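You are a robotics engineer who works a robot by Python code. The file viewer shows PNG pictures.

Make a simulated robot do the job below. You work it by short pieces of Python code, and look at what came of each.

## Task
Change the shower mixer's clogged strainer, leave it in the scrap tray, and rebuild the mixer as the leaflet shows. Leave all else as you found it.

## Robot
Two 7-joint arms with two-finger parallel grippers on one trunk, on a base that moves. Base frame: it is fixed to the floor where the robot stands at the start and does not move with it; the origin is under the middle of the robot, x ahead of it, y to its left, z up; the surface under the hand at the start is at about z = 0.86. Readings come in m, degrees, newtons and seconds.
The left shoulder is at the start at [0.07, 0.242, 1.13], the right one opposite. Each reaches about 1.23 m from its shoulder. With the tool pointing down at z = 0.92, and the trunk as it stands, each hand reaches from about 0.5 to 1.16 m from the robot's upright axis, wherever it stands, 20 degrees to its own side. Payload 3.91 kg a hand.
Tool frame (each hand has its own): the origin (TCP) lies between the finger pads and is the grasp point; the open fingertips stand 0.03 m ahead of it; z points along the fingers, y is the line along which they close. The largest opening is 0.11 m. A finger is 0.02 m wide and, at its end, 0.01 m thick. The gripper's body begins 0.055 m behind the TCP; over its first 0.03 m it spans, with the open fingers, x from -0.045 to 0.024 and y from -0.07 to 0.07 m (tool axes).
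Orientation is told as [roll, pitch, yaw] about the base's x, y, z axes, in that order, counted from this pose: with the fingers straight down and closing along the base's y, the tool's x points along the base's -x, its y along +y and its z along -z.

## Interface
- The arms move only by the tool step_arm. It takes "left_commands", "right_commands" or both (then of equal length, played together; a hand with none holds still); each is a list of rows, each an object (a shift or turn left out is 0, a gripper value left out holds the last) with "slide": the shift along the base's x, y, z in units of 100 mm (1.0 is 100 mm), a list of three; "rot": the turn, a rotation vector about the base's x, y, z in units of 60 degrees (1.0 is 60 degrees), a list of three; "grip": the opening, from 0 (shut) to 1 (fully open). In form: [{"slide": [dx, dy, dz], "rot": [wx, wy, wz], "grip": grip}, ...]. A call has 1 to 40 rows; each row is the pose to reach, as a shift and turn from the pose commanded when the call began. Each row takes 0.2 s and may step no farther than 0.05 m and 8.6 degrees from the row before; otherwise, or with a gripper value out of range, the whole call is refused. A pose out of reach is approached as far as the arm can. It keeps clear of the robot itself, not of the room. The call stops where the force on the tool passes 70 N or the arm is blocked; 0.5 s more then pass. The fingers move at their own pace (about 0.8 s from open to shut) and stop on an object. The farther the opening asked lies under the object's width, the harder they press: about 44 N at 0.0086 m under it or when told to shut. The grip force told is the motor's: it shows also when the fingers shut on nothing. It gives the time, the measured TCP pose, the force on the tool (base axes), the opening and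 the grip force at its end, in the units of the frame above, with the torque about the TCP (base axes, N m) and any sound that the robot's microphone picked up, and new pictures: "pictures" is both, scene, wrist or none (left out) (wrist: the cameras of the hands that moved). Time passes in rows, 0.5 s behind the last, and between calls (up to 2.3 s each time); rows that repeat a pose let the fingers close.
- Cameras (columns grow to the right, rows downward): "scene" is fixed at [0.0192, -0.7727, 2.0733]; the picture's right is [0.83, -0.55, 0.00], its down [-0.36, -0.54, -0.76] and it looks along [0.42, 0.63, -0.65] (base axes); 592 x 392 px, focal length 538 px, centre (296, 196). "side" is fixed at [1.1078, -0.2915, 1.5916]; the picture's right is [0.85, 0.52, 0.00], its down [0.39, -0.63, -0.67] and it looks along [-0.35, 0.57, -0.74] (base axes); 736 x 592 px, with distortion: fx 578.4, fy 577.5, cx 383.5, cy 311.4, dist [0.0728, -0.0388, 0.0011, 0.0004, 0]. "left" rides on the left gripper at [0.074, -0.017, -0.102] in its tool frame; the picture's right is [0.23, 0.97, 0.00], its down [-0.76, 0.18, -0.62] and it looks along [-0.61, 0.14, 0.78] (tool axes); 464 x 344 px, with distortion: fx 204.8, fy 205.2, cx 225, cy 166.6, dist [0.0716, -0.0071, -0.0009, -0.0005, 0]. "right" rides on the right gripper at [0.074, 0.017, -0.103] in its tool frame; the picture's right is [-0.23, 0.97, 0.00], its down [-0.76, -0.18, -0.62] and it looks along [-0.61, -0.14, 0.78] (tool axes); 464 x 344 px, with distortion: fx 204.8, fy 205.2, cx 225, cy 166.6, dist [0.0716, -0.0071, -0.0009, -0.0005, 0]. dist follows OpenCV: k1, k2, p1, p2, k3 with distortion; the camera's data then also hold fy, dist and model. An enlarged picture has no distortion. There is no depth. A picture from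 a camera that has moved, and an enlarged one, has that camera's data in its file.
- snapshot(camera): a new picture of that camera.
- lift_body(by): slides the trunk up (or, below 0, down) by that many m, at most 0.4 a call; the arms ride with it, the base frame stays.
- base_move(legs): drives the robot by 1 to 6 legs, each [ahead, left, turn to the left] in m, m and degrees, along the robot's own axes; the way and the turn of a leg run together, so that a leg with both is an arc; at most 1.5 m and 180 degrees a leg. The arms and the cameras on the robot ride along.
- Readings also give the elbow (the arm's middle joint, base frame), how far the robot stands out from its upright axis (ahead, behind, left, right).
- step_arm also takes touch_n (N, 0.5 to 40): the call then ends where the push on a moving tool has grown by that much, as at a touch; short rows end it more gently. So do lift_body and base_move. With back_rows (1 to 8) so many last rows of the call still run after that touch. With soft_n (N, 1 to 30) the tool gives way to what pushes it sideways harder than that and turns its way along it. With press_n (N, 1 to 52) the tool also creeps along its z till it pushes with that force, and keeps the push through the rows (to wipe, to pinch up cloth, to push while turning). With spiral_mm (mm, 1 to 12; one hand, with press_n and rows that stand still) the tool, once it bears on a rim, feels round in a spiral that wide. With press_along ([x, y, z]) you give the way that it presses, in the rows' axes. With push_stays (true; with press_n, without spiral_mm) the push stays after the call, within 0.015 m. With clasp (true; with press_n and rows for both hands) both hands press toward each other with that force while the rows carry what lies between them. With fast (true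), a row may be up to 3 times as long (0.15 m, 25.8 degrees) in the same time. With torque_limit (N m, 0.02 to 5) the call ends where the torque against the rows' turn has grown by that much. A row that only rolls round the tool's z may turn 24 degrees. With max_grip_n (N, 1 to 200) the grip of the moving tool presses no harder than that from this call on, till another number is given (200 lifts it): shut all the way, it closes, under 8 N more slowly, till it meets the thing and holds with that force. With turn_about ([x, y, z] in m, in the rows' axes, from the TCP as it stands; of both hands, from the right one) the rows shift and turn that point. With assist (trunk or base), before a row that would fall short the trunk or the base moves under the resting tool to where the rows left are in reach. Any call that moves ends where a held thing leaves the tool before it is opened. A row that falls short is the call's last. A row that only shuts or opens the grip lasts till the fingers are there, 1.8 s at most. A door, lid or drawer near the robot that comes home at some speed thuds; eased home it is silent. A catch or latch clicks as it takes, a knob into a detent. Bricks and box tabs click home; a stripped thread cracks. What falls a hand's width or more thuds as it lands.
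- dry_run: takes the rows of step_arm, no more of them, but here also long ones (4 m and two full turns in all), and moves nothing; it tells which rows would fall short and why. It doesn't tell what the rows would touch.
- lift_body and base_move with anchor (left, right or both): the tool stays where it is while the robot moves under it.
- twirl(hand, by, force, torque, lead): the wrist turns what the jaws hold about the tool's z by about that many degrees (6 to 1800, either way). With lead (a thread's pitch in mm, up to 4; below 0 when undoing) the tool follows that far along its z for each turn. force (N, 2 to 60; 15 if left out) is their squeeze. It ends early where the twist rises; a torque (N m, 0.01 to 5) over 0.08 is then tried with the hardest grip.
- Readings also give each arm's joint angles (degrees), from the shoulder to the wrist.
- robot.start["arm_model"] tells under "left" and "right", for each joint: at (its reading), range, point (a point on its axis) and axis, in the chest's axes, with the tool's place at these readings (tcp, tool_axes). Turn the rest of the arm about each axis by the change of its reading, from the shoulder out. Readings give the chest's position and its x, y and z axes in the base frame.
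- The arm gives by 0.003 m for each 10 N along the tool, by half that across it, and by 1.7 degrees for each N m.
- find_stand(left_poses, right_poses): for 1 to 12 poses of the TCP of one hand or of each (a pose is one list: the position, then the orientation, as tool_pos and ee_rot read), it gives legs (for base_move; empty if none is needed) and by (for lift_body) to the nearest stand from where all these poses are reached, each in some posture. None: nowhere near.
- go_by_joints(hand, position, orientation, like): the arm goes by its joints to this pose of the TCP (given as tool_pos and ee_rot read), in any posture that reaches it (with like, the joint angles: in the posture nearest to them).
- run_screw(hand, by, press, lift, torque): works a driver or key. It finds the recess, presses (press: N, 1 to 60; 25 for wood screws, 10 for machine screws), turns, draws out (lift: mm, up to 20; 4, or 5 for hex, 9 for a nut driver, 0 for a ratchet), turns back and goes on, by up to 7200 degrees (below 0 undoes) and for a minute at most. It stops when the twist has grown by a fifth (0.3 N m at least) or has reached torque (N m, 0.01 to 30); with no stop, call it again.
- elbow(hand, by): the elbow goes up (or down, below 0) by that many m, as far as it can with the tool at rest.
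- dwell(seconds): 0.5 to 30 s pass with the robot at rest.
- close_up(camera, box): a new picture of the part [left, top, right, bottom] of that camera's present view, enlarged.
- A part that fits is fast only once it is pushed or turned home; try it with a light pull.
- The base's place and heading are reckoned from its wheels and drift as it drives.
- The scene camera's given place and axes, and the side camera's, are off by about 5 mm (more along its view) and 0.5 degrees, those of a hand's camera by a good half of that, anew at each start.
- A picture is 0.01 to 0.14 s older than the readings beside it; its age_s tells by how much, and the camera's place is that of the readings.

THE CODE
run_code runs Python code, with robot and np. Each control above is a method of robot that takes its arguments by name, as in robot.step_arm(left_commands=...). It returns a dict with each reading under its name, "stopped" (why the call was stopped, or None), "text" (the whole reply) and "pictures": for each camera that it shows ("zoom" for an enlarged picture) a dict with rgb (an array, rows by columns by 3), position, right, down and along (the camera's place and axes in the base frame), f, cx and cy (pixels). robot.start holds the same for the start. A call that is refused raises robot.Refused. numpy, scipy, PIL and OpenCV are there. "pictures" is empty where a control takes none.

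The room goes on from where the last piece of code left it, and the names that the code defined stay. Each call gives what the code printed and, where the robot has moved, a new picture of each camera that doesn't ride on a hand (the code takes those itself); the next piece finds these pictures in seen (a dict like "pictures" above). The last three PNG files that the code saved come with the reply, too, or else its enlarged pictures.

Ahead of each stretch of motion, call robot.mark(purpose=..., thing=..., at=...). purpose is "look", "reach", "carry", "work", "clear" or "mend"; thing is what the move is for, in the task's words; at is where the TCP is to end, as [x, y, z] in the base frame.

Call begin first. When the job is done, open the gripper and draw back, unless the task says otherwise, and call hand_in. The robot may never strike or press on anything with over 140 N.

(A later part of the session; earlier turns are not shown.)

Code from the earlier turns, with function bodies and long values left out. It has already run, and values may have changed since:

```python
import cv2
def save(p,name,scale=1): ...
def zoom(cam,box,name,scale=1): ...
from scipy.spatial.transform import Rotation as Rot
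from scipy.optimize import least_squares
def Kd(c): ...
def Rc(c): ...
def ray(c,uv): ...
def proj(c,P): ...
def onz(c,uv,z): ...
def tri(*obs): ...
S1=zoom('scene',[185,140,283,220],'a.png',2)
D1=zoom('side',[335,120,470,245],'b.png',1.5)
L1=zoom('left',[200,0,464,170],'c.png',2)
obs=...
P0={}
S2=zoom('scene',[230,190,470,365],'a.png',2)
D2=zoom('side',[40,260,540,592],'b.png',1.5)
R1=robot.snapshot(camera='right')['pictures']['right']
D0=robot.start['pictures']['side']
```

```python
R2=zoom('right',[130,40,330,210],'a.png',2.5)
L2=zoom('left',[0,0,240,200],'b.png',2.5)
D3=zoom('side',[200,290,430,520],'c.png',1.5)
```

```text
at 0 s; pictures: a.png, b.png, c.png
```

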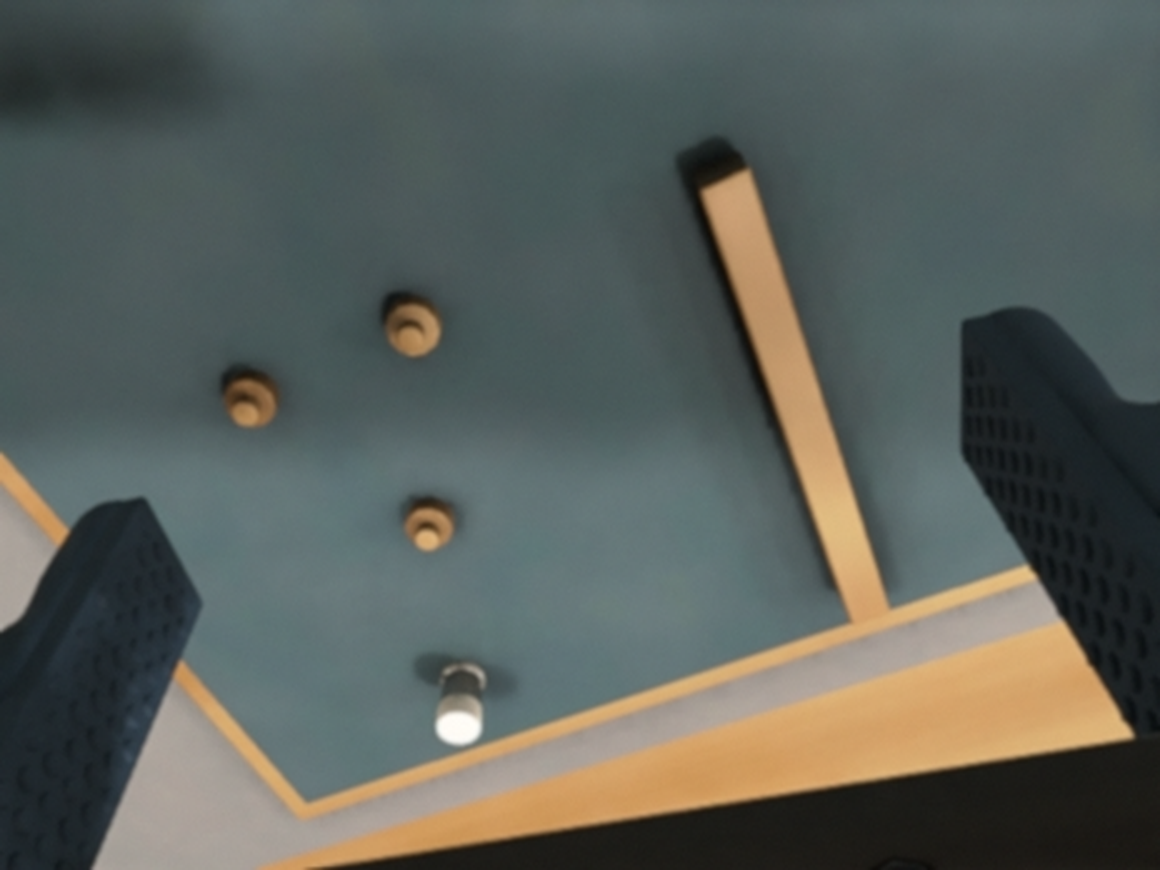

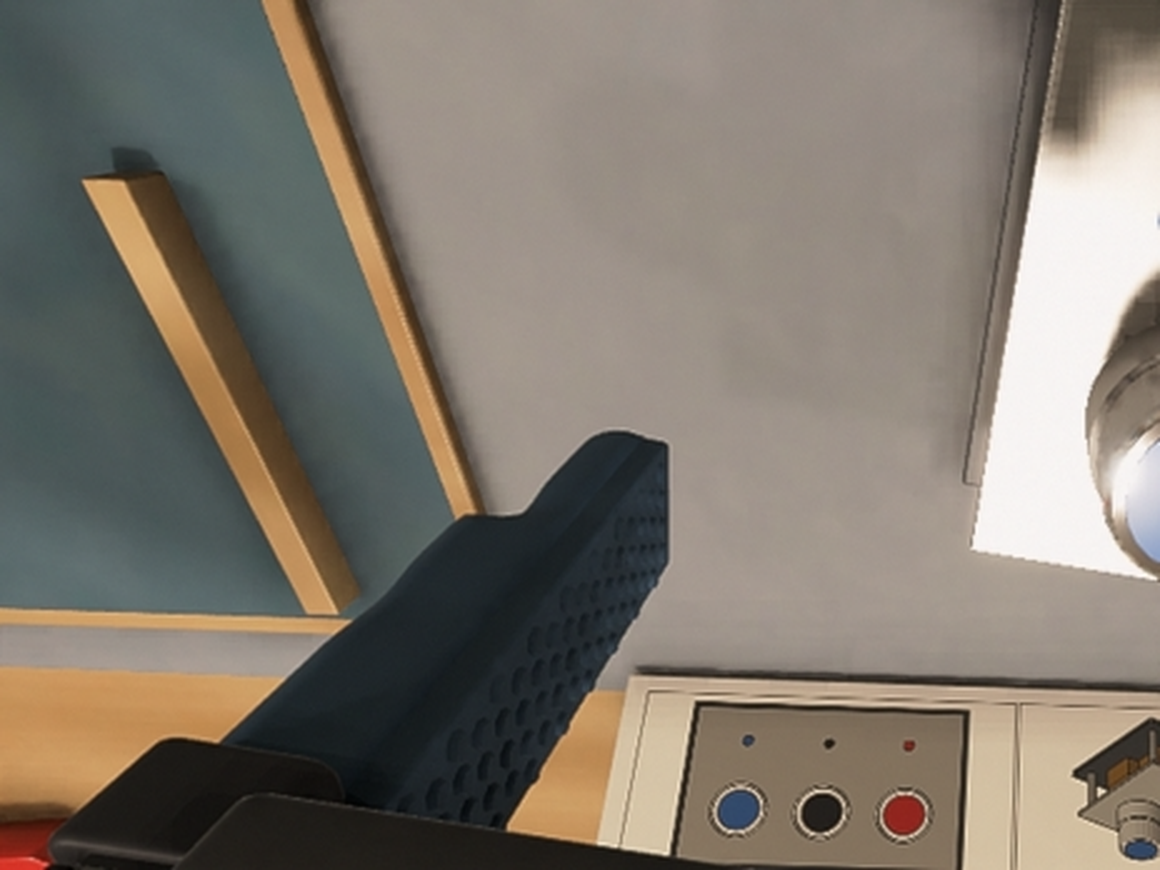

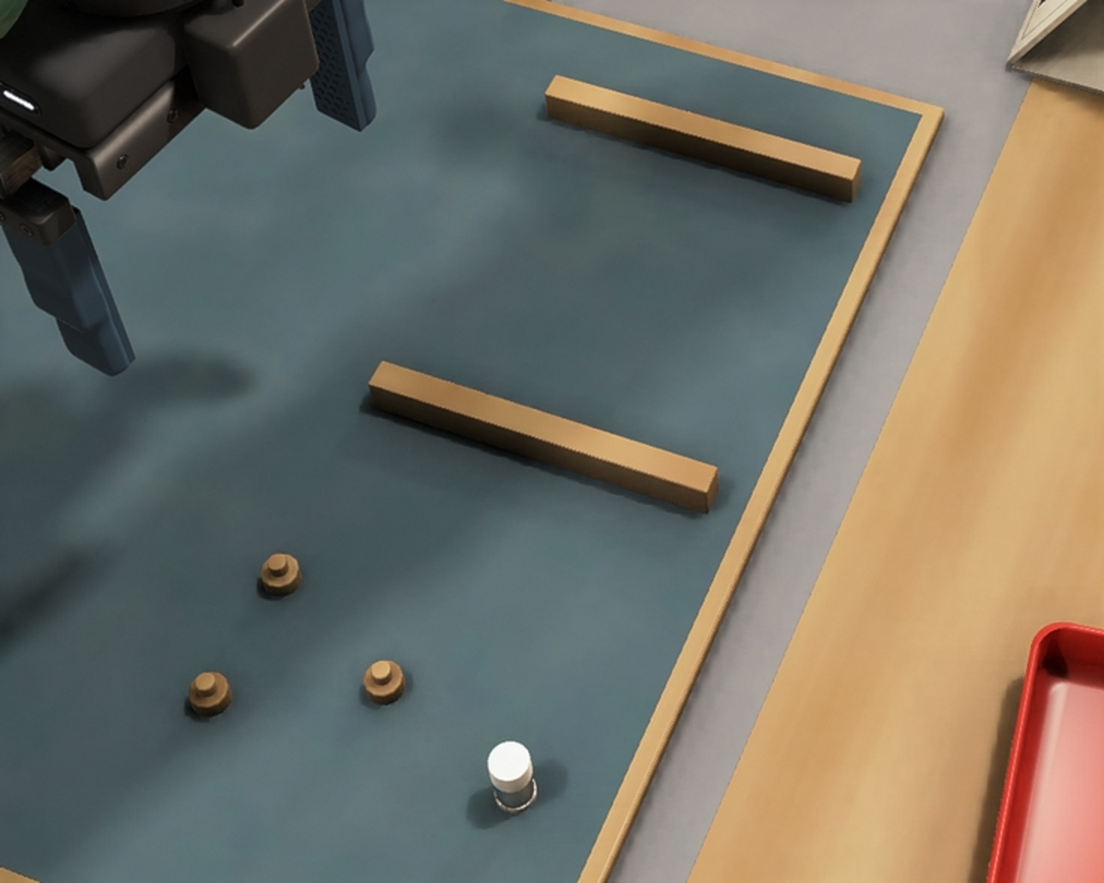

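```python
OBS=[]  # (point, camname, cam, uv, sigma)
def add(pt,cn,c,uv,s,sig=0.6): OBS.append((pt,cn,{k:v for k,v in c.items() if k!='rgb'},np.array(uv,float)/s,sig))
nm=lambda c:{id(S1):'scene',id(D1):'side',id(L1):'left'}[id(c)]
for k,v in obs.items():
    for c,uv,s in v: add(k,nm(c),c,uv,s,0.8)
for k,r_,d_,s_ in [('p1',(411,335),(278,563),(635,424)),('p2',(245,411),(206,682),(696,468)),('p3',(427,537),(381,670),None),('st',(458,727),(510,761),None),
  ('r2a',(699,190),(369,384),(540,358)),('r2b',(750,167),(382,362),(527,350)),('r2c',(852,624),(709,491),None),('r2d',(890,610),(718,467),None)]:
    add(k,'right',R2,r_,2.5,0.9);add(k,'side',D3,d_,1.5,0.8)
    if s_: add(k,'scene',S2,s_,2,0.8)
for k,l_,d_,s_ in [('r1a',(82,181),(545,94),(367,234)),('r1b',(125,177),(556,75),(356,226)),('r1c',(306,613),(853,180),None),('r1d',(339,614),(861,160),None)]:
    add(k,'left',L2,l_,2.5,0.9);add(k,'side',D3,d_,1.5,0.8)
    if s_: add(k,'scene',S2,s_,2,0.8)
add('mfr','right',R2,(305,803),2.5,1);add('mfr','side',D2,(570,762),1.5,1);add('mfr','scene',S2,(924,426),2,1)
add('mnr','side',D2,(57,560),1.5,1);add('mnr','scene',S2,(582,750),2,1)
CN=['scene','side','left','right']
COR={n:np.zeros(6) for n in CN}
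def cc(c,n,cor=None):
    x=COR[n] if cor is None else cor
    R=Rc(c); R2_=Rot.from_rotvec(x[3:]).as_matrix()@R
    o=dict(c); o['position']=np.array(c['position'])+R.T@x[:3]; o['right'],o['down'],o['along']=R2_
    return o
def fproj(c,P):
    if 'dist' in c: return proj(c,P)[0]
    q=np.array([c['right'],c['down'],c['along']])@(P-c['position']); return np.array([c['f']*q[0]/q[2]+c['cx'],c.get('fy',c['f'])*q[1]/q[2]+c['cy']])
PRI={}  # point -> (xyz, sigma xyz)
def BA(verbose=True):
    global PT
    names=sorted({o[0] for o in OBS}); 
    names=[n for n in names if sum(o[0]==n for o in OBS)>1 or n in PRI]
    ob=[o for o in OBS if o[0] in names]
    init=[PRI[n][0] if n in PRI else tri(*[(cc(o[2],o[1]),o[3]) for o in ob if o[0]==n])[0] for n in names]
    x0=np.r_[np.concatenate([COR[n] for n in CN]),np.ravel(init)]
    sg={'scene':[.004,.004,.008]+[.006]*3,'side':[.004,.004,.008]+[.006]*3,'left':[.002,.002,.004]+[.004]*3,'right':[.002,.002,.004]+[.004]*3}
    def f(x):
        r=[];P=x[24:].reshape(-1,3);cache={}
        for pt,cn,c,uv,s in ob:
            key=(cn,c['f'],c['cx'],c['cy'],tuple(c['position']))
            if key not in cache: i=CN.index(cn);cache[key]=cc(c,cn,x[6*i:6*i+6])
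            r+=list((fproj(cache[key],P[names.index(pt)])-uv)/s)
        for i,n in enumerate(CN): r+=list(x[6*i:6*i+6]/sg[n])
        for n,(p,s) in PRI.items():
            if n in names: r+=list((P[names.index(n)]-p)/s)
        return np.array(r)
    s=least_squares(f,x0,x_scale=1e-3,loss='soft_l1',f_scale=2)
    for i,n in enumerate(CN): COR[n]=s.x[6*i:6*i+6]
    PT={n:p for n,p in zip(names,s.x[24:].reshape(-1,3))}
    if verbose:
        r=s.fun[:2*len(ob)].reshape(-1,2); print('rms',r.std())
        for n in CN: print(n,COR[n][:3]*1000,np.degrees(COR[n][3:]))
        for o,e in zip(ob,r):
            if np.abs(e).max()>2: print('big',o[0],o[1],e)
    return PT
for k,v in BA().items(): print(k,v)
```

```text
rms 0.4245884972721684
scene [-2.3574 -0.5878 -9.6256] [-0.1746  0.1355  0.0303]
side [-1.7342 -1.3997  0.7164] [-0.4468 -0.097  -0.1132]
left [-1.3299 -1.1978  3.996 ] [-0.1819  0.0912  0.1469]
right [ 1.5651  1.224  -0.2033] [-0.0143 -0.2621 -0.0556]
big mfr scene [ 2.3848 -0.9424]
b_fr [0.709  0.4536 0.8711]
b_nr [0.551  0.4459 0.8712]
blk [0.6487 0.581  0.9782]
blu [0.6524 0.5059 0.978 ]
c_fl [0.6936 0.7055 0.929 ]
c_fr [0.7046 0.4581 0.9264]
c_nl [0.5436 0.7012 0.9269]
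c_nr [0.5553 0.4512 0.9271]
db [0.5855 0.5025 0.9273]
dk [0.5819 0.5777 0.9275]
dr [0.5784 0.6528 0.9274]
mfr [ 0.8897 -0.1292  0.8687]
mnr [ 0.5548 -0.1953  0.8681]
p1 [ 0.7224 -0.033   0.8824]
p2 [ 0.7322 -0.0822  0.8828]
p3 [ 0.781  -0.0471  0.8827]
r1a [0.6721 0.2002 0.8861]
r1b [0.6691 0.2116 0.8857]
r1c [0.8089 0.2269 0.886 ]
r1d [0.8062 0.2384 0.8857]
r2a [0.703  0.0431 0.8863]
r2b [0.7006 0.0545 0.8856]
r2c [0.8395 0.071  0.8851]
r2d [0.8366 0.0819 0.8848]
red [0.6451 0.6566 0.9781]
st [ 0.8439 -0.0552  0.8951]
at 0 s; pictures: none, as the robot has not moved
```

```python
R0=Rot.from_matrix(np.diag([-1.,1,-1]))
ST=dict(robot.start)
def upd(r):
    global ST
    for k,v in r.items():
        if k not in('pictures',): ST[k]=v
    return r
def pos(h='left'): return np.array(ST[h+'_tool_pos'],float)
def rot(h='left'): return Rot.from_euler('xyz',ST[h+'_ee_rot'],degrees=True)
def Y(yaw,roll=0,pitch=0): return Rot.from_euler('xyz',[roll,pitch,yaw],degrees=True)
CMD={h:[pos(h),rot(h)] for h in('left','right')}
GRIP={'left':1.0,'right':1.0}
def curve(pts,rad):
    pts=[np.array(p,float) for p in pts]; out=[pts[0]]
    for i in range(1,len(pts)-1):
        a,b,c=pts[i-1],pts[i],pts[i+1]
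        la,lc=np.linalg.norm(b-a),np.linalg.norm(c-b)
        r_=rad[i-1] if hasattr(rad,'__len__') else rad
        ra=min(r_,la*(0.5 if i>1 else 1)); rc=min(r_,lc*(0.5 if i<len(pts)-2 else 1))
        p0=b+(a-b)*ra/max(la,1e-9);p2=b+(c-b)*rc/max(lc,1e-9)
        for t in np.linspace(0,1,12): out.append((1-t)**2*p0+2*t*(1-t)*b+t*t*p2)
    out.append(pts[-1]); return np.array(out)
def plan(h,pts,R=None,grip=None,rad=0.04,v=0.04,acc=0.012,v0=0.0,v1=0.0,rspan=(0,1),gspan=(0,1),n=None,wmax=7.5):
    """rows from the commanded pose through pts (absolute)"""
    p0,Rs=CMD[h]; C=curve([p0]+list(pts),rad)
    s=np.r_[0,np.cumsum(np.linalg.norm(np.diff(C,axis=0),axis=1))]; Ltot=max(s[-1],1e-6)
    w=np.zeros(3) if R is None else (R*Rs.inv()).as_rotvec()
    ss=np.linspace(0,Ltot,600); mid=(ss[1:]+ss[:-1])/2
    vv=np.minimum(v,np.minimum(np.sqrt(v0**2+2*acc*mid),np.sqrt(v1**2+2*acc*(Ltot-mid))))
    T=np.r_[0,np.cumsum(np.diff(ss)/vv)]
    N=max(int(np.ceil(T[-1])),1) if n is None else n
    sm=lambda u,sp:(lambda q:0.5*q+0.5*q*q*(3-2*q))(np.clip((u-sp[0])/(sp[1]-sp[0]),0,1))
    while True:
        u=np.arange(1,N+1)/N; si=np.interp(u*T[-1],T,ss)
        fr=sm(u,rspan)
        if np.degrees(np.linalg.norm(w))*np.diff(np.r_[0,fr]).max()<=wmax: break
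        N+=1
    rows=[]
    for k in range(N):
        p=np.array([np.interp(si[k],s,C[:,j]) for j in range(3)])
        row={'slide':list((p-p0)*10),'rot':list(np.degrees(w*fr[k])/60)}
        if grip is not None:
            q=np.clip((u[k]-gspan[0])/(gspan[1]-gspan[0]),0,1); row['grip']=float(GRIP[h]+(grip-GRIP[h])*q)
        rows.append(row)
    return rows
def show(r,h='left'):
    print('t',r.get('time_s'),'stop',r['stopped'],'| pos',np.array(r[h+'_tool_pos']),'rot',r[h+'_ee_rot'],'F',r[h+'_contact_force'],'T',r[h+'_ft_torque'],'gap',r[h+'_finger_gap'],'gf',r[h+'_finger_force'])
    known=('time_s','left_','right_','trunk','robot x','stands','chest')
    for l in r['text'].split('\n'):
        if l.strip() and not l.startswith(known): print('   >',l)
def run(left=None,right=None,quiet=False,**kw):
    a={}
    if left and right:
        while len(left)<len(right): left=left+[left[-1]]
        while len(right)<len(left): right=right+[right[-1]]
    if left:a['left_commands']=left
    if right:a['right_commands']=right
    r=upd(robot.step_arm(**a,**kw))
    for h,rows in(('left',left),('right',right)):
        if not rows: continue
        e=rows[-1]
        if r['stopped'] or any(k in kw for k in('press_n','soft_n')): CMD[h]=[pos(h),rot(h)]
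        else:
            CMD[h]=[CMD[h][0]+np.array(e.get('slide',[0,0,0]))/10,Rot.from_rotvec(np.radians(np.array(e.get('rot',[0,0,0]))*60))*CMD[h][1]]
        for q in rows:
            if 'grip' in q: GRIP[h]=q['grip']
        if not quiet: show(r,h); print('   err mm',(pos(h)-CMD[h][0])*1000,'J',r[h+'_joint angles'])
    return r
def dry(h,poses):
    p0,Rs=CMD[h]
    rows=[{'slide':list((np.array(p)-p0)*10),'rot':list(np.degrees((R*Rs.inv()).as_rotvec())/60)} for p,R in poses]
    print(robot.dry_run(**{h+'_commands':rows})['text'])
dry('left',[([.652,.506,1.04],Y(-87)),([.652,.506,.985],Y(-87)),([.652,.506,1.06],Y(-87)),([.55,.17,1.0],Y(-87)),([.55,.17,.90],Y(-87)),([.56,.03,.90],Y(-87)),([.645,.657,1.06],Y(-87)),([.58,.657,.92],Y(-87))])
print(robot.find_stand(left_poses=[[.652,.506,1.06,0,0,-87],[.55,.17,.9,0,0,-87],[.56,.03,.9,0,0,-87],[.844,-.055,.9,0,0,-87],[1.03,.05,.93,0,0,-87]])['text'])
dry('right',[([.62,-.36,1.06],Y(0))])
```

```text
every row is in reach
legs: [[0.15, -0.075, 0.0]]
by: 0.2
every row is in reach
at 0 s; pictures: scene, side
```

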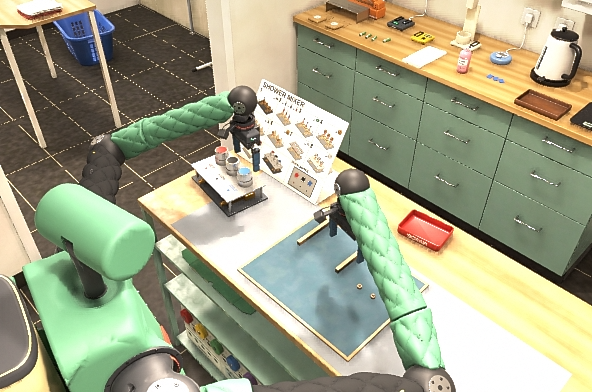

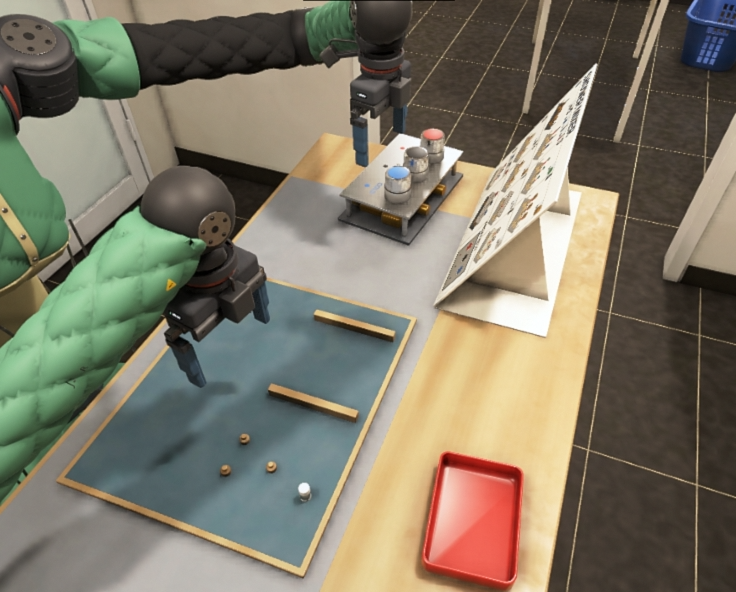

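```python
for p in ([.844,-.055,.9,0,0,-87],[1.03,.06,.93,0,0,-87],[1.02,.08,.92,0,0,-87],[.55,.17,.9,0,0,-87],[.56,.03,.9,0,0,-87],[.652,.506,1.06,0,0,-87]):
    print(p,robot.find_stand(left_poses=[p])['text'].replace('\n',' '))
dry('left',[([.652,.506,1.04],Y(-87)),([.85,.1,1.02],Y(-87)),([1.03,.06,.98],Y(-87)),([1.03,.06,.91],Y(-87)),([1.03,.06,.98],Y(-87)),([.844,-.055,.98],Y(-87)),([.844,-.055,.9],Y(-87))])
dry('right',[([.7,.2,1.04],Y(0)),([.585,.5,1.02],Y(0)),([.585,.5,.93],Y(0)),([.578,.65,.93],Y(0))])
```

```text
[0.844, -0.055, 0.9, 0, 0, -87] legs: [] by: 0.0
[1.03, 0.06, 0.93, 0, 0, -87] legs: [[0.15, 0.0, 0.0]] by: 0.0
[1.02, 0.08, 0.92, 0, 0, -87] legs: [[0.15, 0.0, 0.0]] by: 0.0
[0.55, 0.17, 0.9, 0, 0, -87] legs: [] by: 0.0
[0.56, 0.03, 0.9, 0, 0, -87] legs: [] by: 0.0
[0.652, 0.506, 1.06, 0, 0, -87] legs: [] by: 0.0
every row is in reach
right hand would fall short: row 2, 3, 4 (row 2: the arm would meet the other arm; short by 0.148 m and 0.0 degrees; no clear posture reaches the last pose from here; it does with the base 0.0 m ahead and 0.2 to the left and the trunk moved by 0.15; with assist the robot looks for a place from which the rows are in reach)
at 0 s; pictures: scene, side
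```

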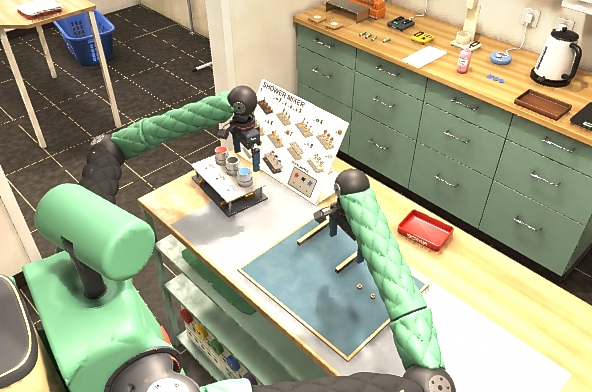

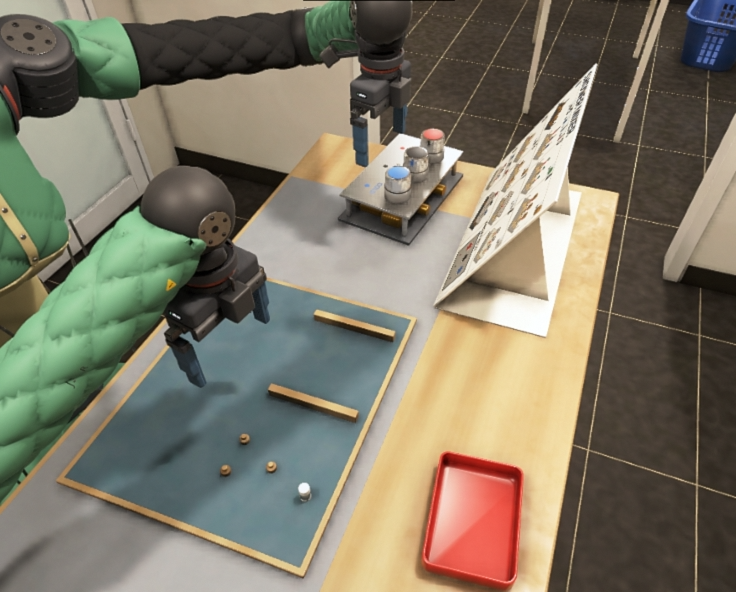

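```python
YAW=-87.3
robot.mark(purpose='reach',thing='blue COLD knob of the shower mixer',at=[.6524,.5059,1.03])
r=run(left=plan('left',[[.6524,.5059,1.03]],Y(YAW),grip=0.64,v=0.02),right=plan('right',[[.63,-.36,1.05]],v=0.04))
print(r['left_elbow'],r['right_elbow'],r['chest position'])
L3=zoom('left',[110,0,350,180],'a.png',2.5)
L3f=robot.snapshot(camera='left')['pictures']['left'];save(L3f,'b.png',2)
for k in('blu','blk','db','dk','c_nr','c_fr'): print(k,fproj(cc(L3,'left'),PT[k])*2.5)
```

```text
t 4.5 stop None | pos [0.651  0.5046 1.0306] rot [0.1, -0.3, -87.4] F [0.9, 0.1, -0.1] T [-0.01, 0.0, 0.01] gap 0.0702 gf 0.0
   > left joints allow a turn about the tool's z of: [120.0, -220.0]
   > right joints allow a turn about the tool's z of: [120.0, -220.0]
   err mm [-1.4 -1.3  0.6] J [67.1, 75.1, -52.4, 113.0, 90.6, -105.9, -51.4]
t 4.5 stop None | pos [ 0.6287 -0.3616  1.0519] rot [-0.1, 0.0, 0.0] F [0.2, 0.1, 0.0] T [-0.02, 0.01, -0.01] gap 0.1101 gf 0.1
   > left joints allow a turn about the tool's z of: [120.0, -220.0]
   > right joints allow a turn about the tool's z of: [120.0, -220.0]
   err mm [-1.3 -1.6  1.9] J [87.4, 68.2, -73.0, 121.4, 96.6, -102.8, 53.7]
[0.2336, 0.7579, 1.0857] [0.3067, -0.7305, 1.1302] [0.0077, 0.0014, 1.1284]
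blu [573.2841 571.2074]
blk [724.5949  -6.1201]
db [230.9621 379.7945]
dk [ 245.8694 -138.7733]
c_nr [ 71.6925 576.002 ]
c_fr [724.7518 705.4877]
at 4 s; pictures: scene, side, a.png, b.png
```

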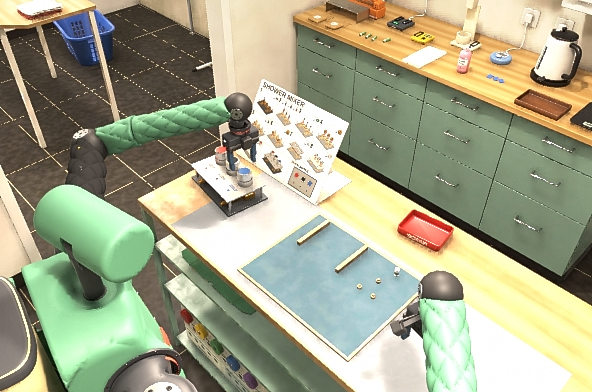

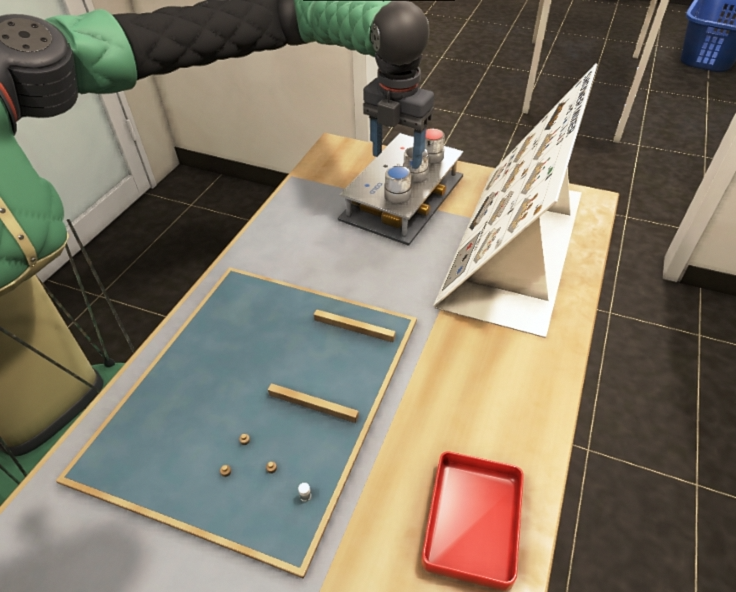

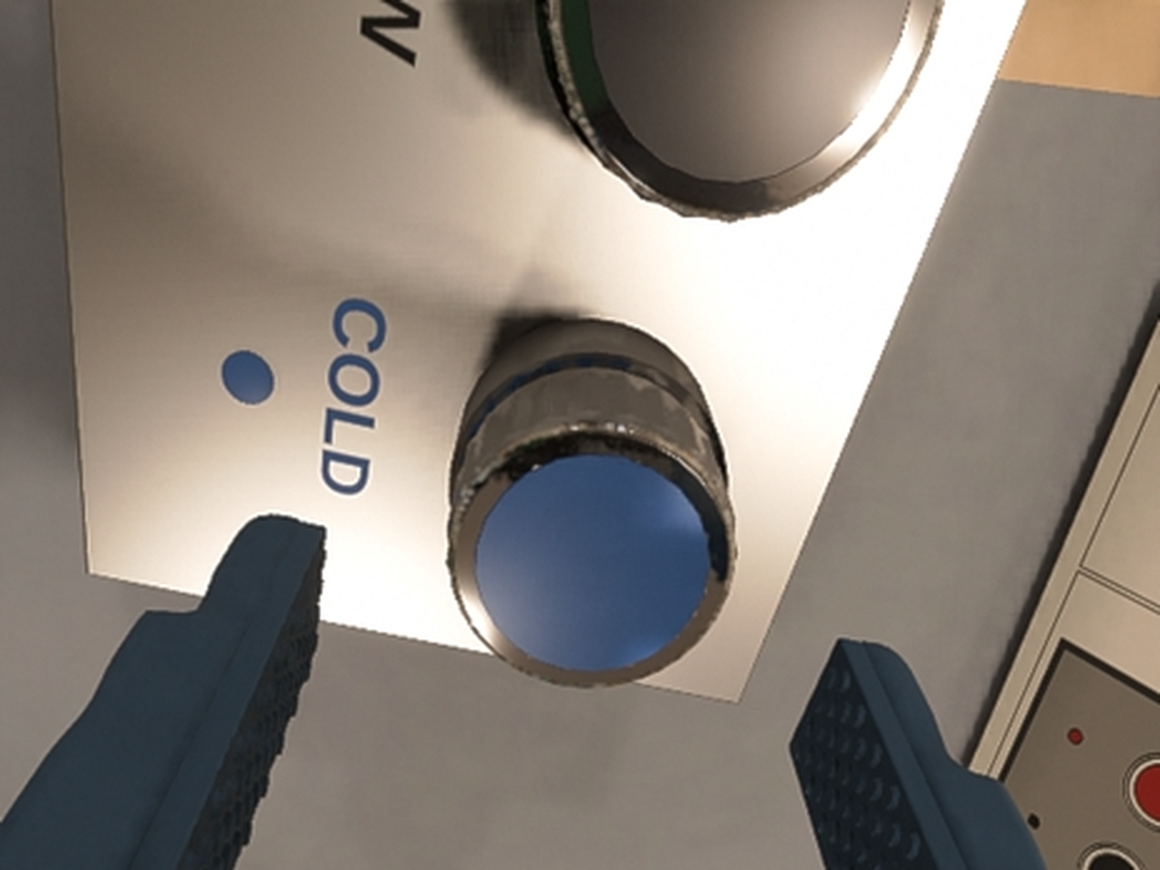

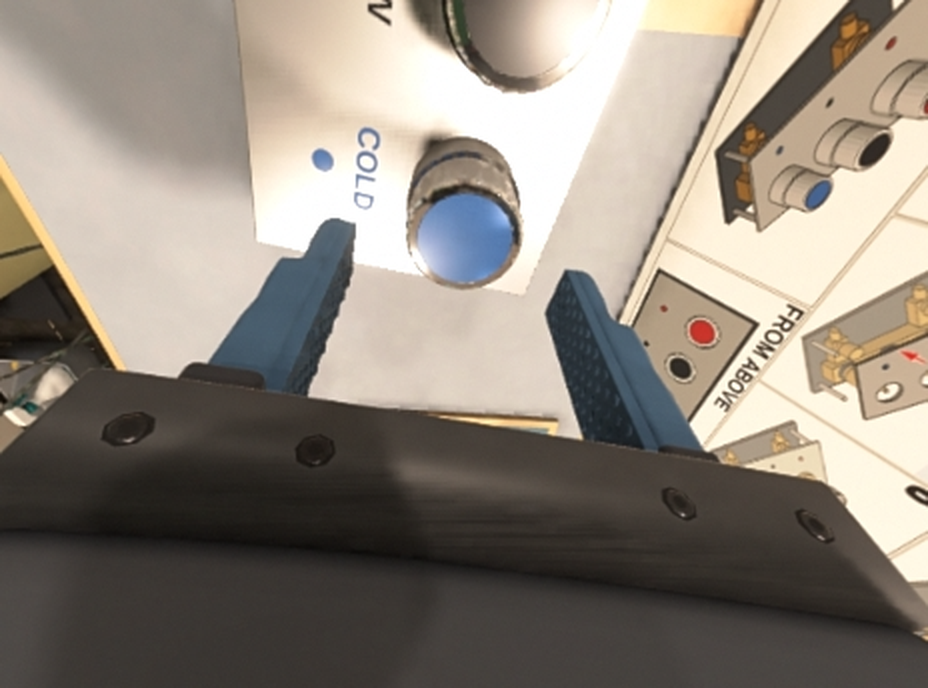

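```python
def t2b(p,h='left'): return pos(h)+(rot(h)*R0).apply(p)
def b2t(P,h='left'): return (rot(h)*R0).inv().apply(np.array(P)-pos(h))
for k,uv in dict(blu=(591,568),db=(247.5,377.5),c_nr=(88,573),c_fr=(738,702)).items(): add(k,'left',L3,uv,2.5,0.7)
g=ST['left_finger_gap']/2
for k,uv,p in [('f1',(325,527),(.01,-g,.03)),('f2',(838,640),(.01,g,.03)),('f3',(791,748),(-.01,g,.03))]:
    add(k,'left',L3,uv,2.5,0.8); PRI[k]=(t2b(p),np.array([.0005,.0012,.001]))
BA()
for k in('blu','blk','red','db','dk','dr','c_nr','c_fr','c_nl','c_fl','st'): print(k,PT[k])
for k in('f1','f2','f3'): print(k,b2t(PT[k]))
z=zoom('scene',[245,110,295,175],'a.png',2)
z=zoom('scene',[255,75,320,120],'b.png',2)
```

```text
rms 0.41734602595356013
scene [-2.0815 -0.2136 -5.5013] [-0.0943  0.0728  0.0913]
side [-1.7984 -0.346   2.6141] [-0.2767 -0.1732 -0.1128]
left [-2.3468 -2.155   8.8203] [-0.251   0.1733  0.1931]
right [1.2693 1.0387 3.2171] [-0.0189 -0.2225 -0.0506]
big mfr scene [ 2.3865 -0.9334]
blu [0.6544 0.5049 0.9736]
blk [0.6509 0.58   0.9736]
red [0.6473 0.6557 0.9733]
db [0.5877 0.5015 0.9228]
dk [0.5842 0.5768 0.9227]
dr [0.5807 0.652  0.9224]
c_nr [0.5576 0.4503 0.9226]
c_fr [0.7066 0.4574 0.9219]
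c_nl [0.546  0.7004 0.9216]
c_fl [0.6959 0.7045 0.9241]
st [ 0.8457 -0.0561  0.8923]
f1 [ 0.0105 -0.0354  0.03  ]
f2 [0.0103 0.0353 0.0297]
f3 [-0.0085  0.0356  0.0297]
at 4 s; pictures: a.png, b.png
```

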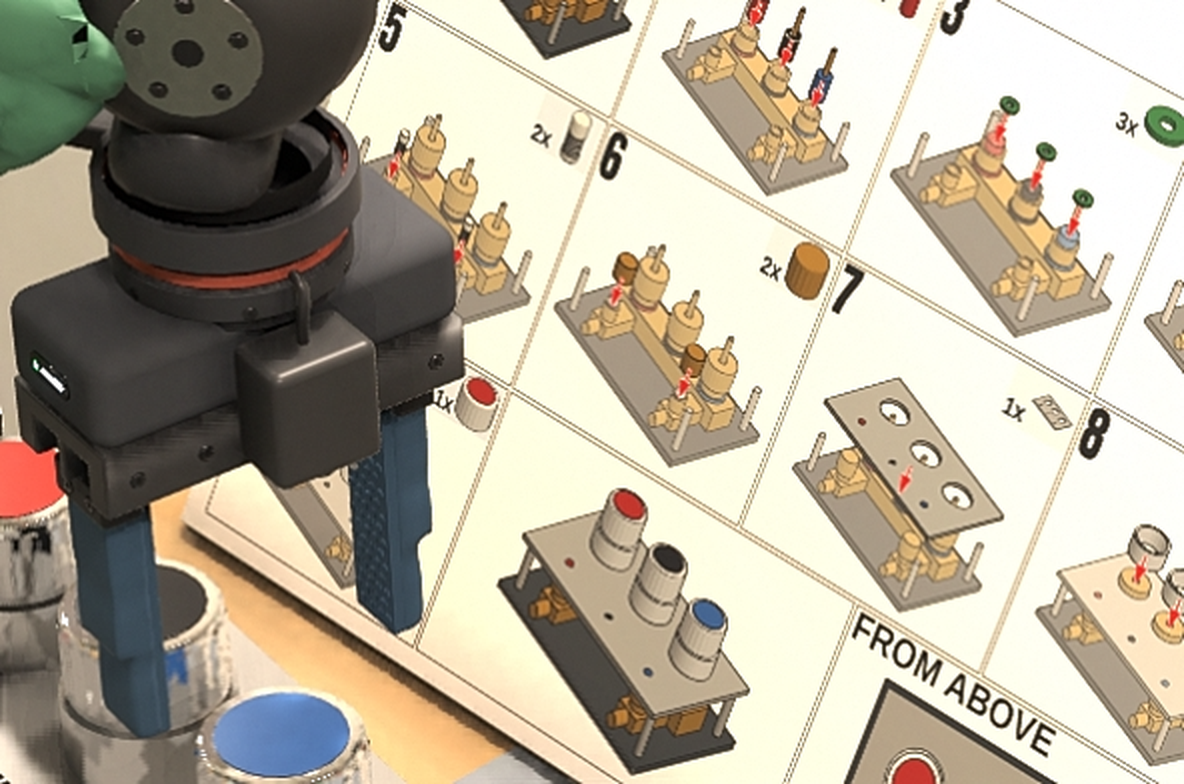

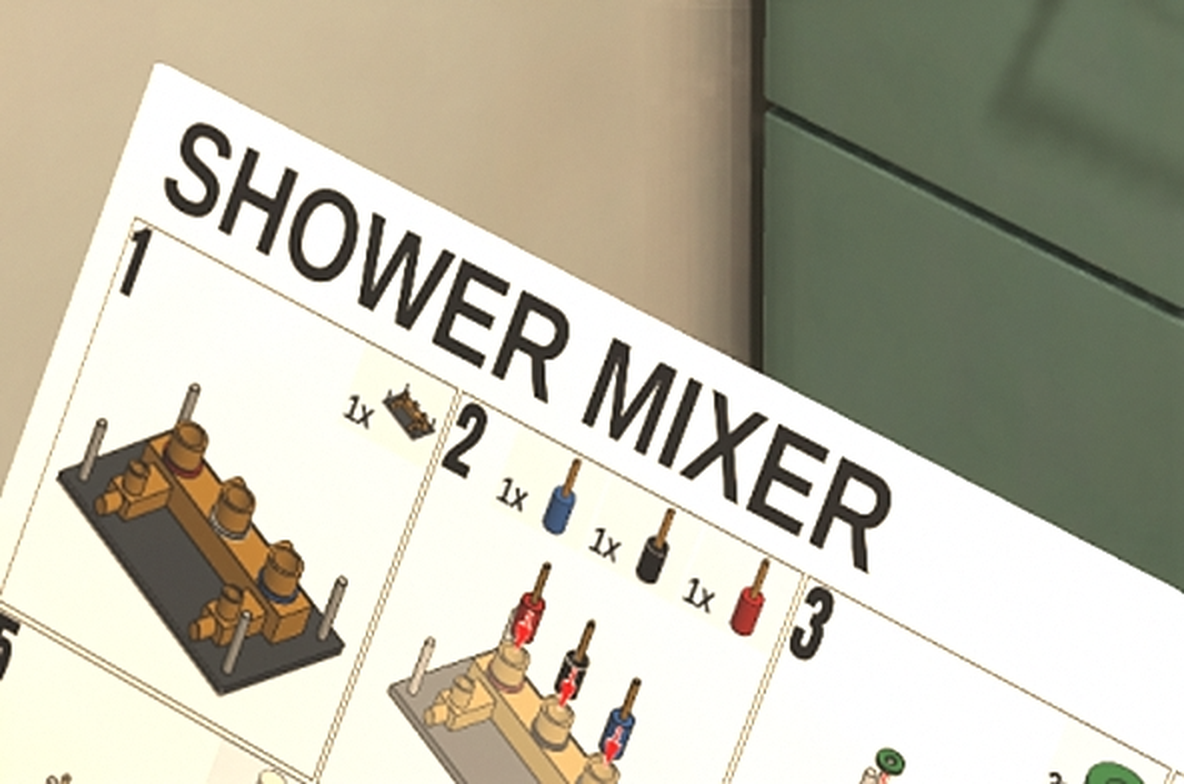

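```python
def sync(h='left'): CMD[h]=[pos(h),rot(h)]
def hold(rows,n=1,grip=None):
    e=dict(rows[-1]) if rows else {'slide':[0,0,0]}
    if grip is not None: e['grip']=grip
    return rows+[dict(e) for _ in range(n)]
sync()
robot.mark(purpose='reach',thing='blue COLD knob',at=[.6545,.505,.981])
rows=plan('left',[[.6545,.505,1.005],[.6545,.505,.981]],Y(YAW),v=0.02,acc=0.008,rad=0.01)
r=run(left=rows)
r=run(left=hold([],1,grip=0.3))
z=zoom('side',[360,110,460,220],'a.png',1.5)
L4=zoom('left',[110,40,350,220],'b.png',2.5)
```

```text
t 5.7 stop None | pos [0.6568 0.505  0.9807] rot [0.2, 0.1, -87.5] F [1.1, 0.0, -0.5] T [0.01, -0.01, 0.02] gap 0.0702 gf 0.1
   > left joints allow a turn about the tool's z of: [120.0, -220.0]
   err mm [ 2.3  0.  -0.3] J [63.3, 75.4, -53.9, 113.3, 87.6, -101.5, -52.0]
t 6.5 stop None | pos [0.6535 0.5046 0.9817] rot [0.1, 0.1, -87.0] F [-3.3, 0.1, 0.5] T [-0.01, -0.01, -0.02] gap 0.046 gf 44.1
   > left joints allow a turn about the tool's z of: [120.0, -220.0]
   err mm [-1.  -0.4  0.7] J [63.3, 75.5, -53.8, 113.4, 87.7, -101.5, -51.4]
at 7 s; pictures: scene, side, a.png, b.png
```

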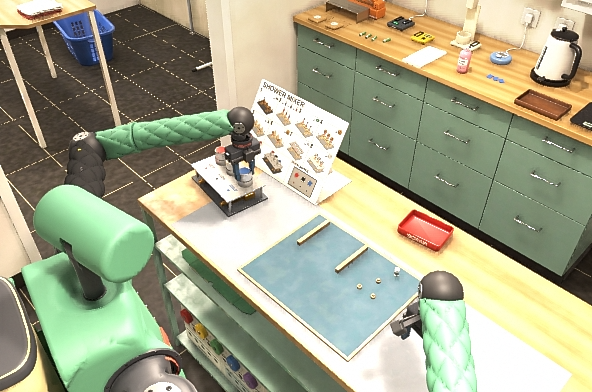

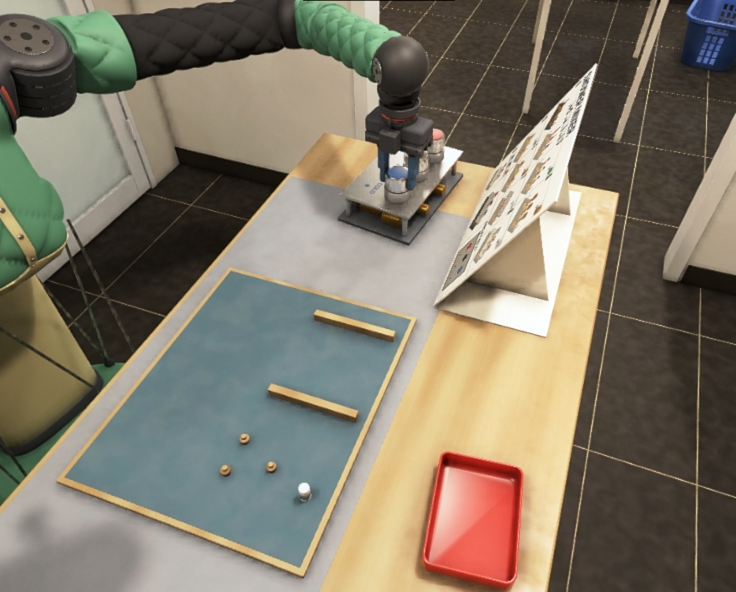

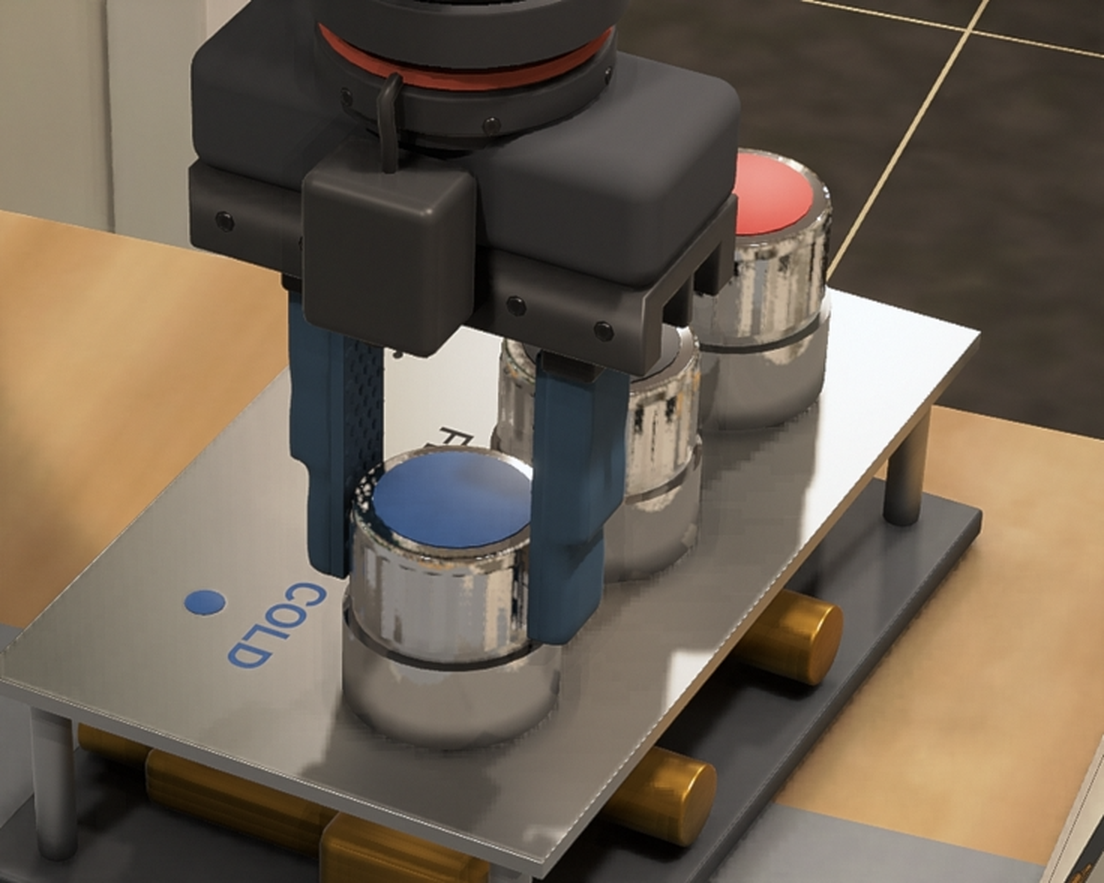

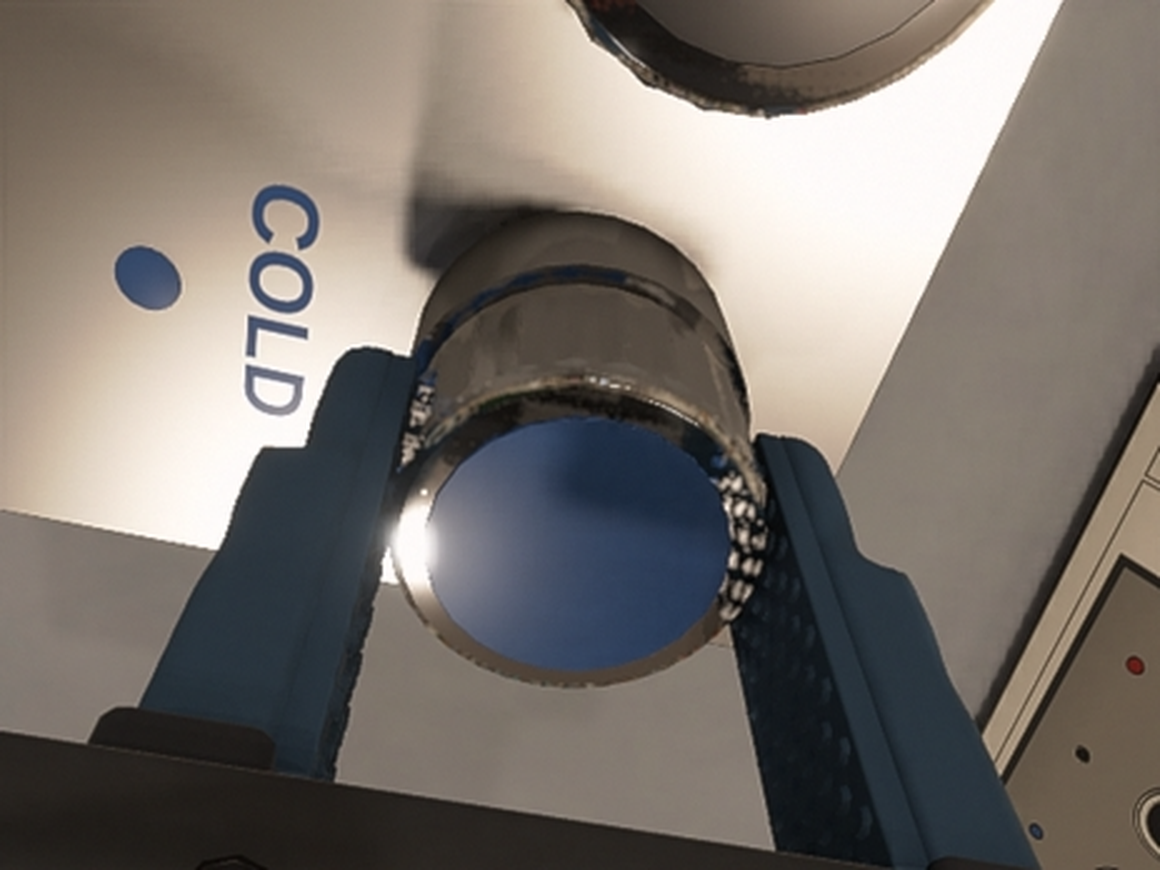

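```python
GR={}  # grasp records
GR['blu']=dict(p=pos(),R=rot())
robot.mark(purpose='work',thing='blue COLD knob, pull it off its stem',at=[.6535,.5046,1.012])
rows=[{'slide':[-0.015,0,z*0.01]} for z in (3,7,11,16,21,26,31)]
r=run(left=rows,touch_n=30)
z=zoom('side',[360,110,460,220],'a.png',1.5)
```

```text
t 8.3 stop None | pos [0.6545 0.506  1.0127] rot [0.1, 0.0, -87.0] F [0.4, 0.7, -1.4] T [0.0, 0.02, -0.05] gap 0.046 gf 43.7
   > left joints allow a turn about the tool's z of: [120.0, -220.0]
   > heard: pop
   err mm [1.5 1.  0.7] J [65.3, 75.0, -52.4, 113.1, 89.2, -104.6, -51.2]
at 8 s; pictures: scene, side, a.png
```

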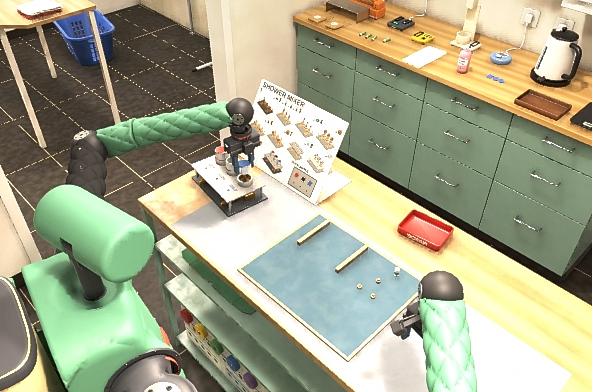

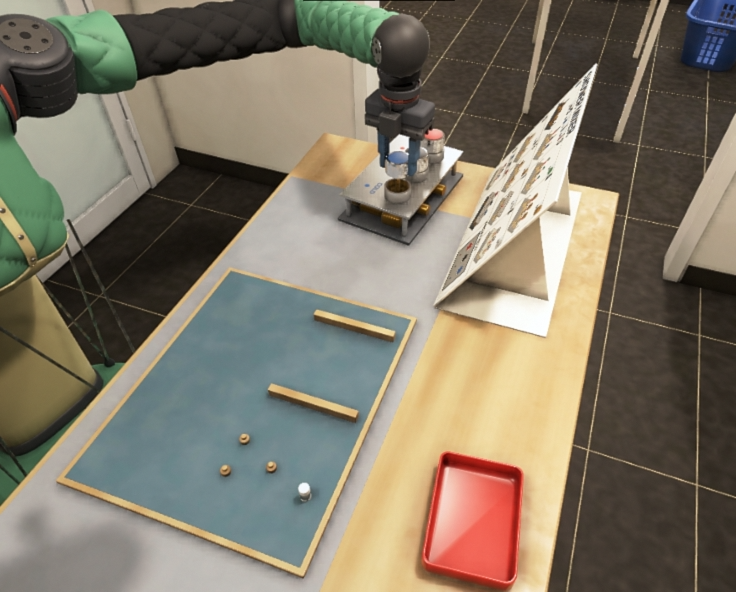

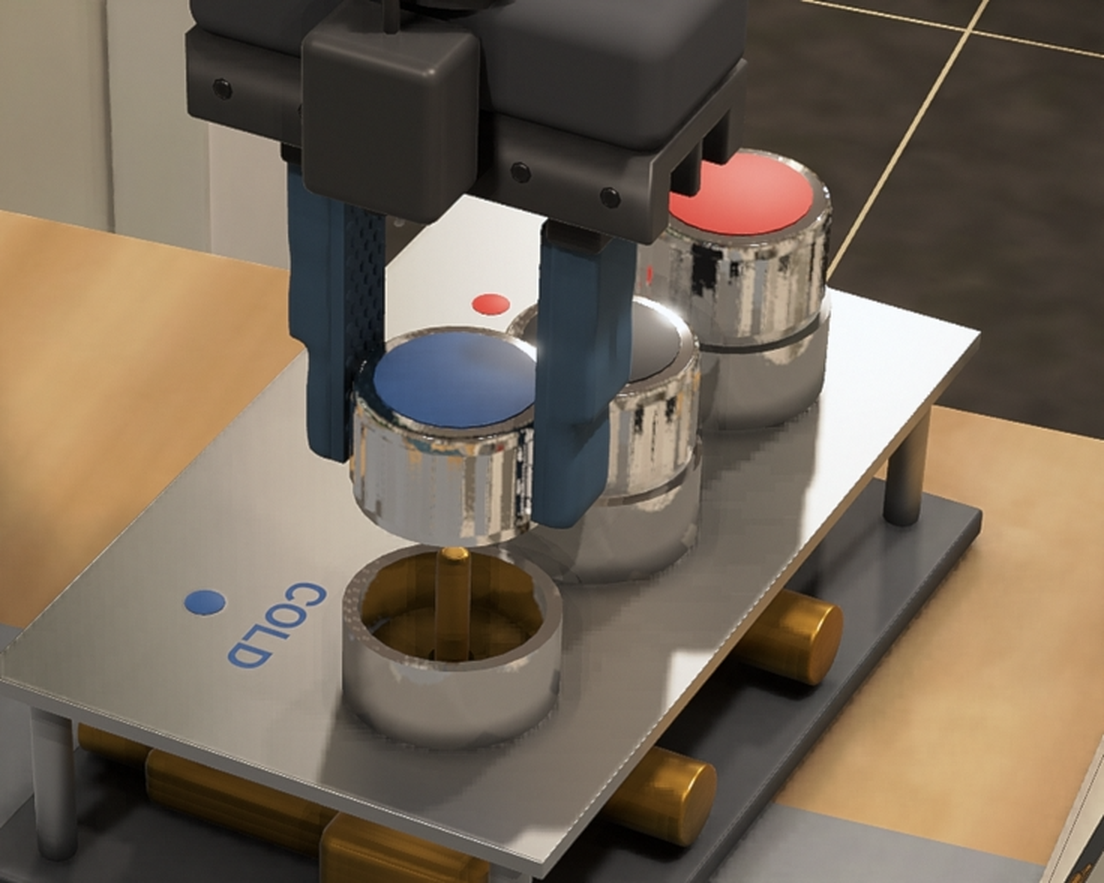

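```python
def show(r,h='left'):
    print('t',r.get('time_s'),'stop',r['stopped'],'| pos',np.array(r[h+'_tool_pos']),'rot',r[h+'_ee_rot'],'F',r[h+'_contact_force'],'T',r[h+'_ft_torque'],'gap',r[h+'_finger_gap'],'gf',r[h+'_finger_force'])
    known=('time_s','left_','right_','trunk','robot x','stands','chest','left joints','right joints')
    for l in r['text'].split('\n'):
        if l.strip() and not l.startswith(known): print('   >',l)
CMD['left'][0]=CMD['left'][0]+np.array([.0014,.0013,0])
SPOT={'blu':(.555,.02),'blk':(.541,.09),'red':(.527,.16),'sblu':(.630,.035),'sblk':(.616,.105),'sred':(.602,.175)}
def down(d,step=0.004,touch=4,**kw):
    n=int(np.ceil(d/step)); return run(left=[{'slide':[0,0,-10*d*(i+1)/n]} for i in range(n)],touch_n=touch,**kw)
x,y=SPOT['blu']
robot.mark(purpose='carry',thing='blue COLD knob, to the mat',at=[x,y,.899])
r=run(left=plan('left',[[.65,.47,1.025],[x,y,.99],[x,y,.909]],Y(YAW),v=0.045,rad=[0.03,0.07]))
print(r['left_elbow'])
r=down(0.018,0.003,3)
z=zoom('side',[120,290,260,420],'a.png',1.5)
```

```text
t 12.7 stop None | pos [0.5536 0.0186 0.9096] rot [0.1, 0.1, -87.0] F [0.7, 0.5, -0.7] T [-0.02, 0.01, 0.02] gap 0.046 gf 44.1
   err mm [-1.4 -1.4  0.6] J [79.5, 34.5, -81.9, 127.9, 83.9, -97.0, 5.4]
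[0.5286, 0.52, 1.0468]
t 14.0 stop stopped in row 4 (left hand): the force on the tool changed by as much as was asked; the commanded pose now lies on the row's line, as far along as the tool got | pos [0.5554 0.0191 0.9023] rot [0.1, 0.1, -87.0] F [0.0, 0.7, 1.7] T [-0.01, -0.04, -0.02] gap 0.046 gf 43.7
   > stopped in row 4 (left hand): the force on the tool changed by as much as was asked; the commanded pose now lies on the row's line, as far along as the tool got
   err mm [0. 0. 0.] J [79.0, 34.5, -82.2, 127.9, 83.1, -96.7, 5.4]
at 14 s; pictures: scene, side, a.png
```

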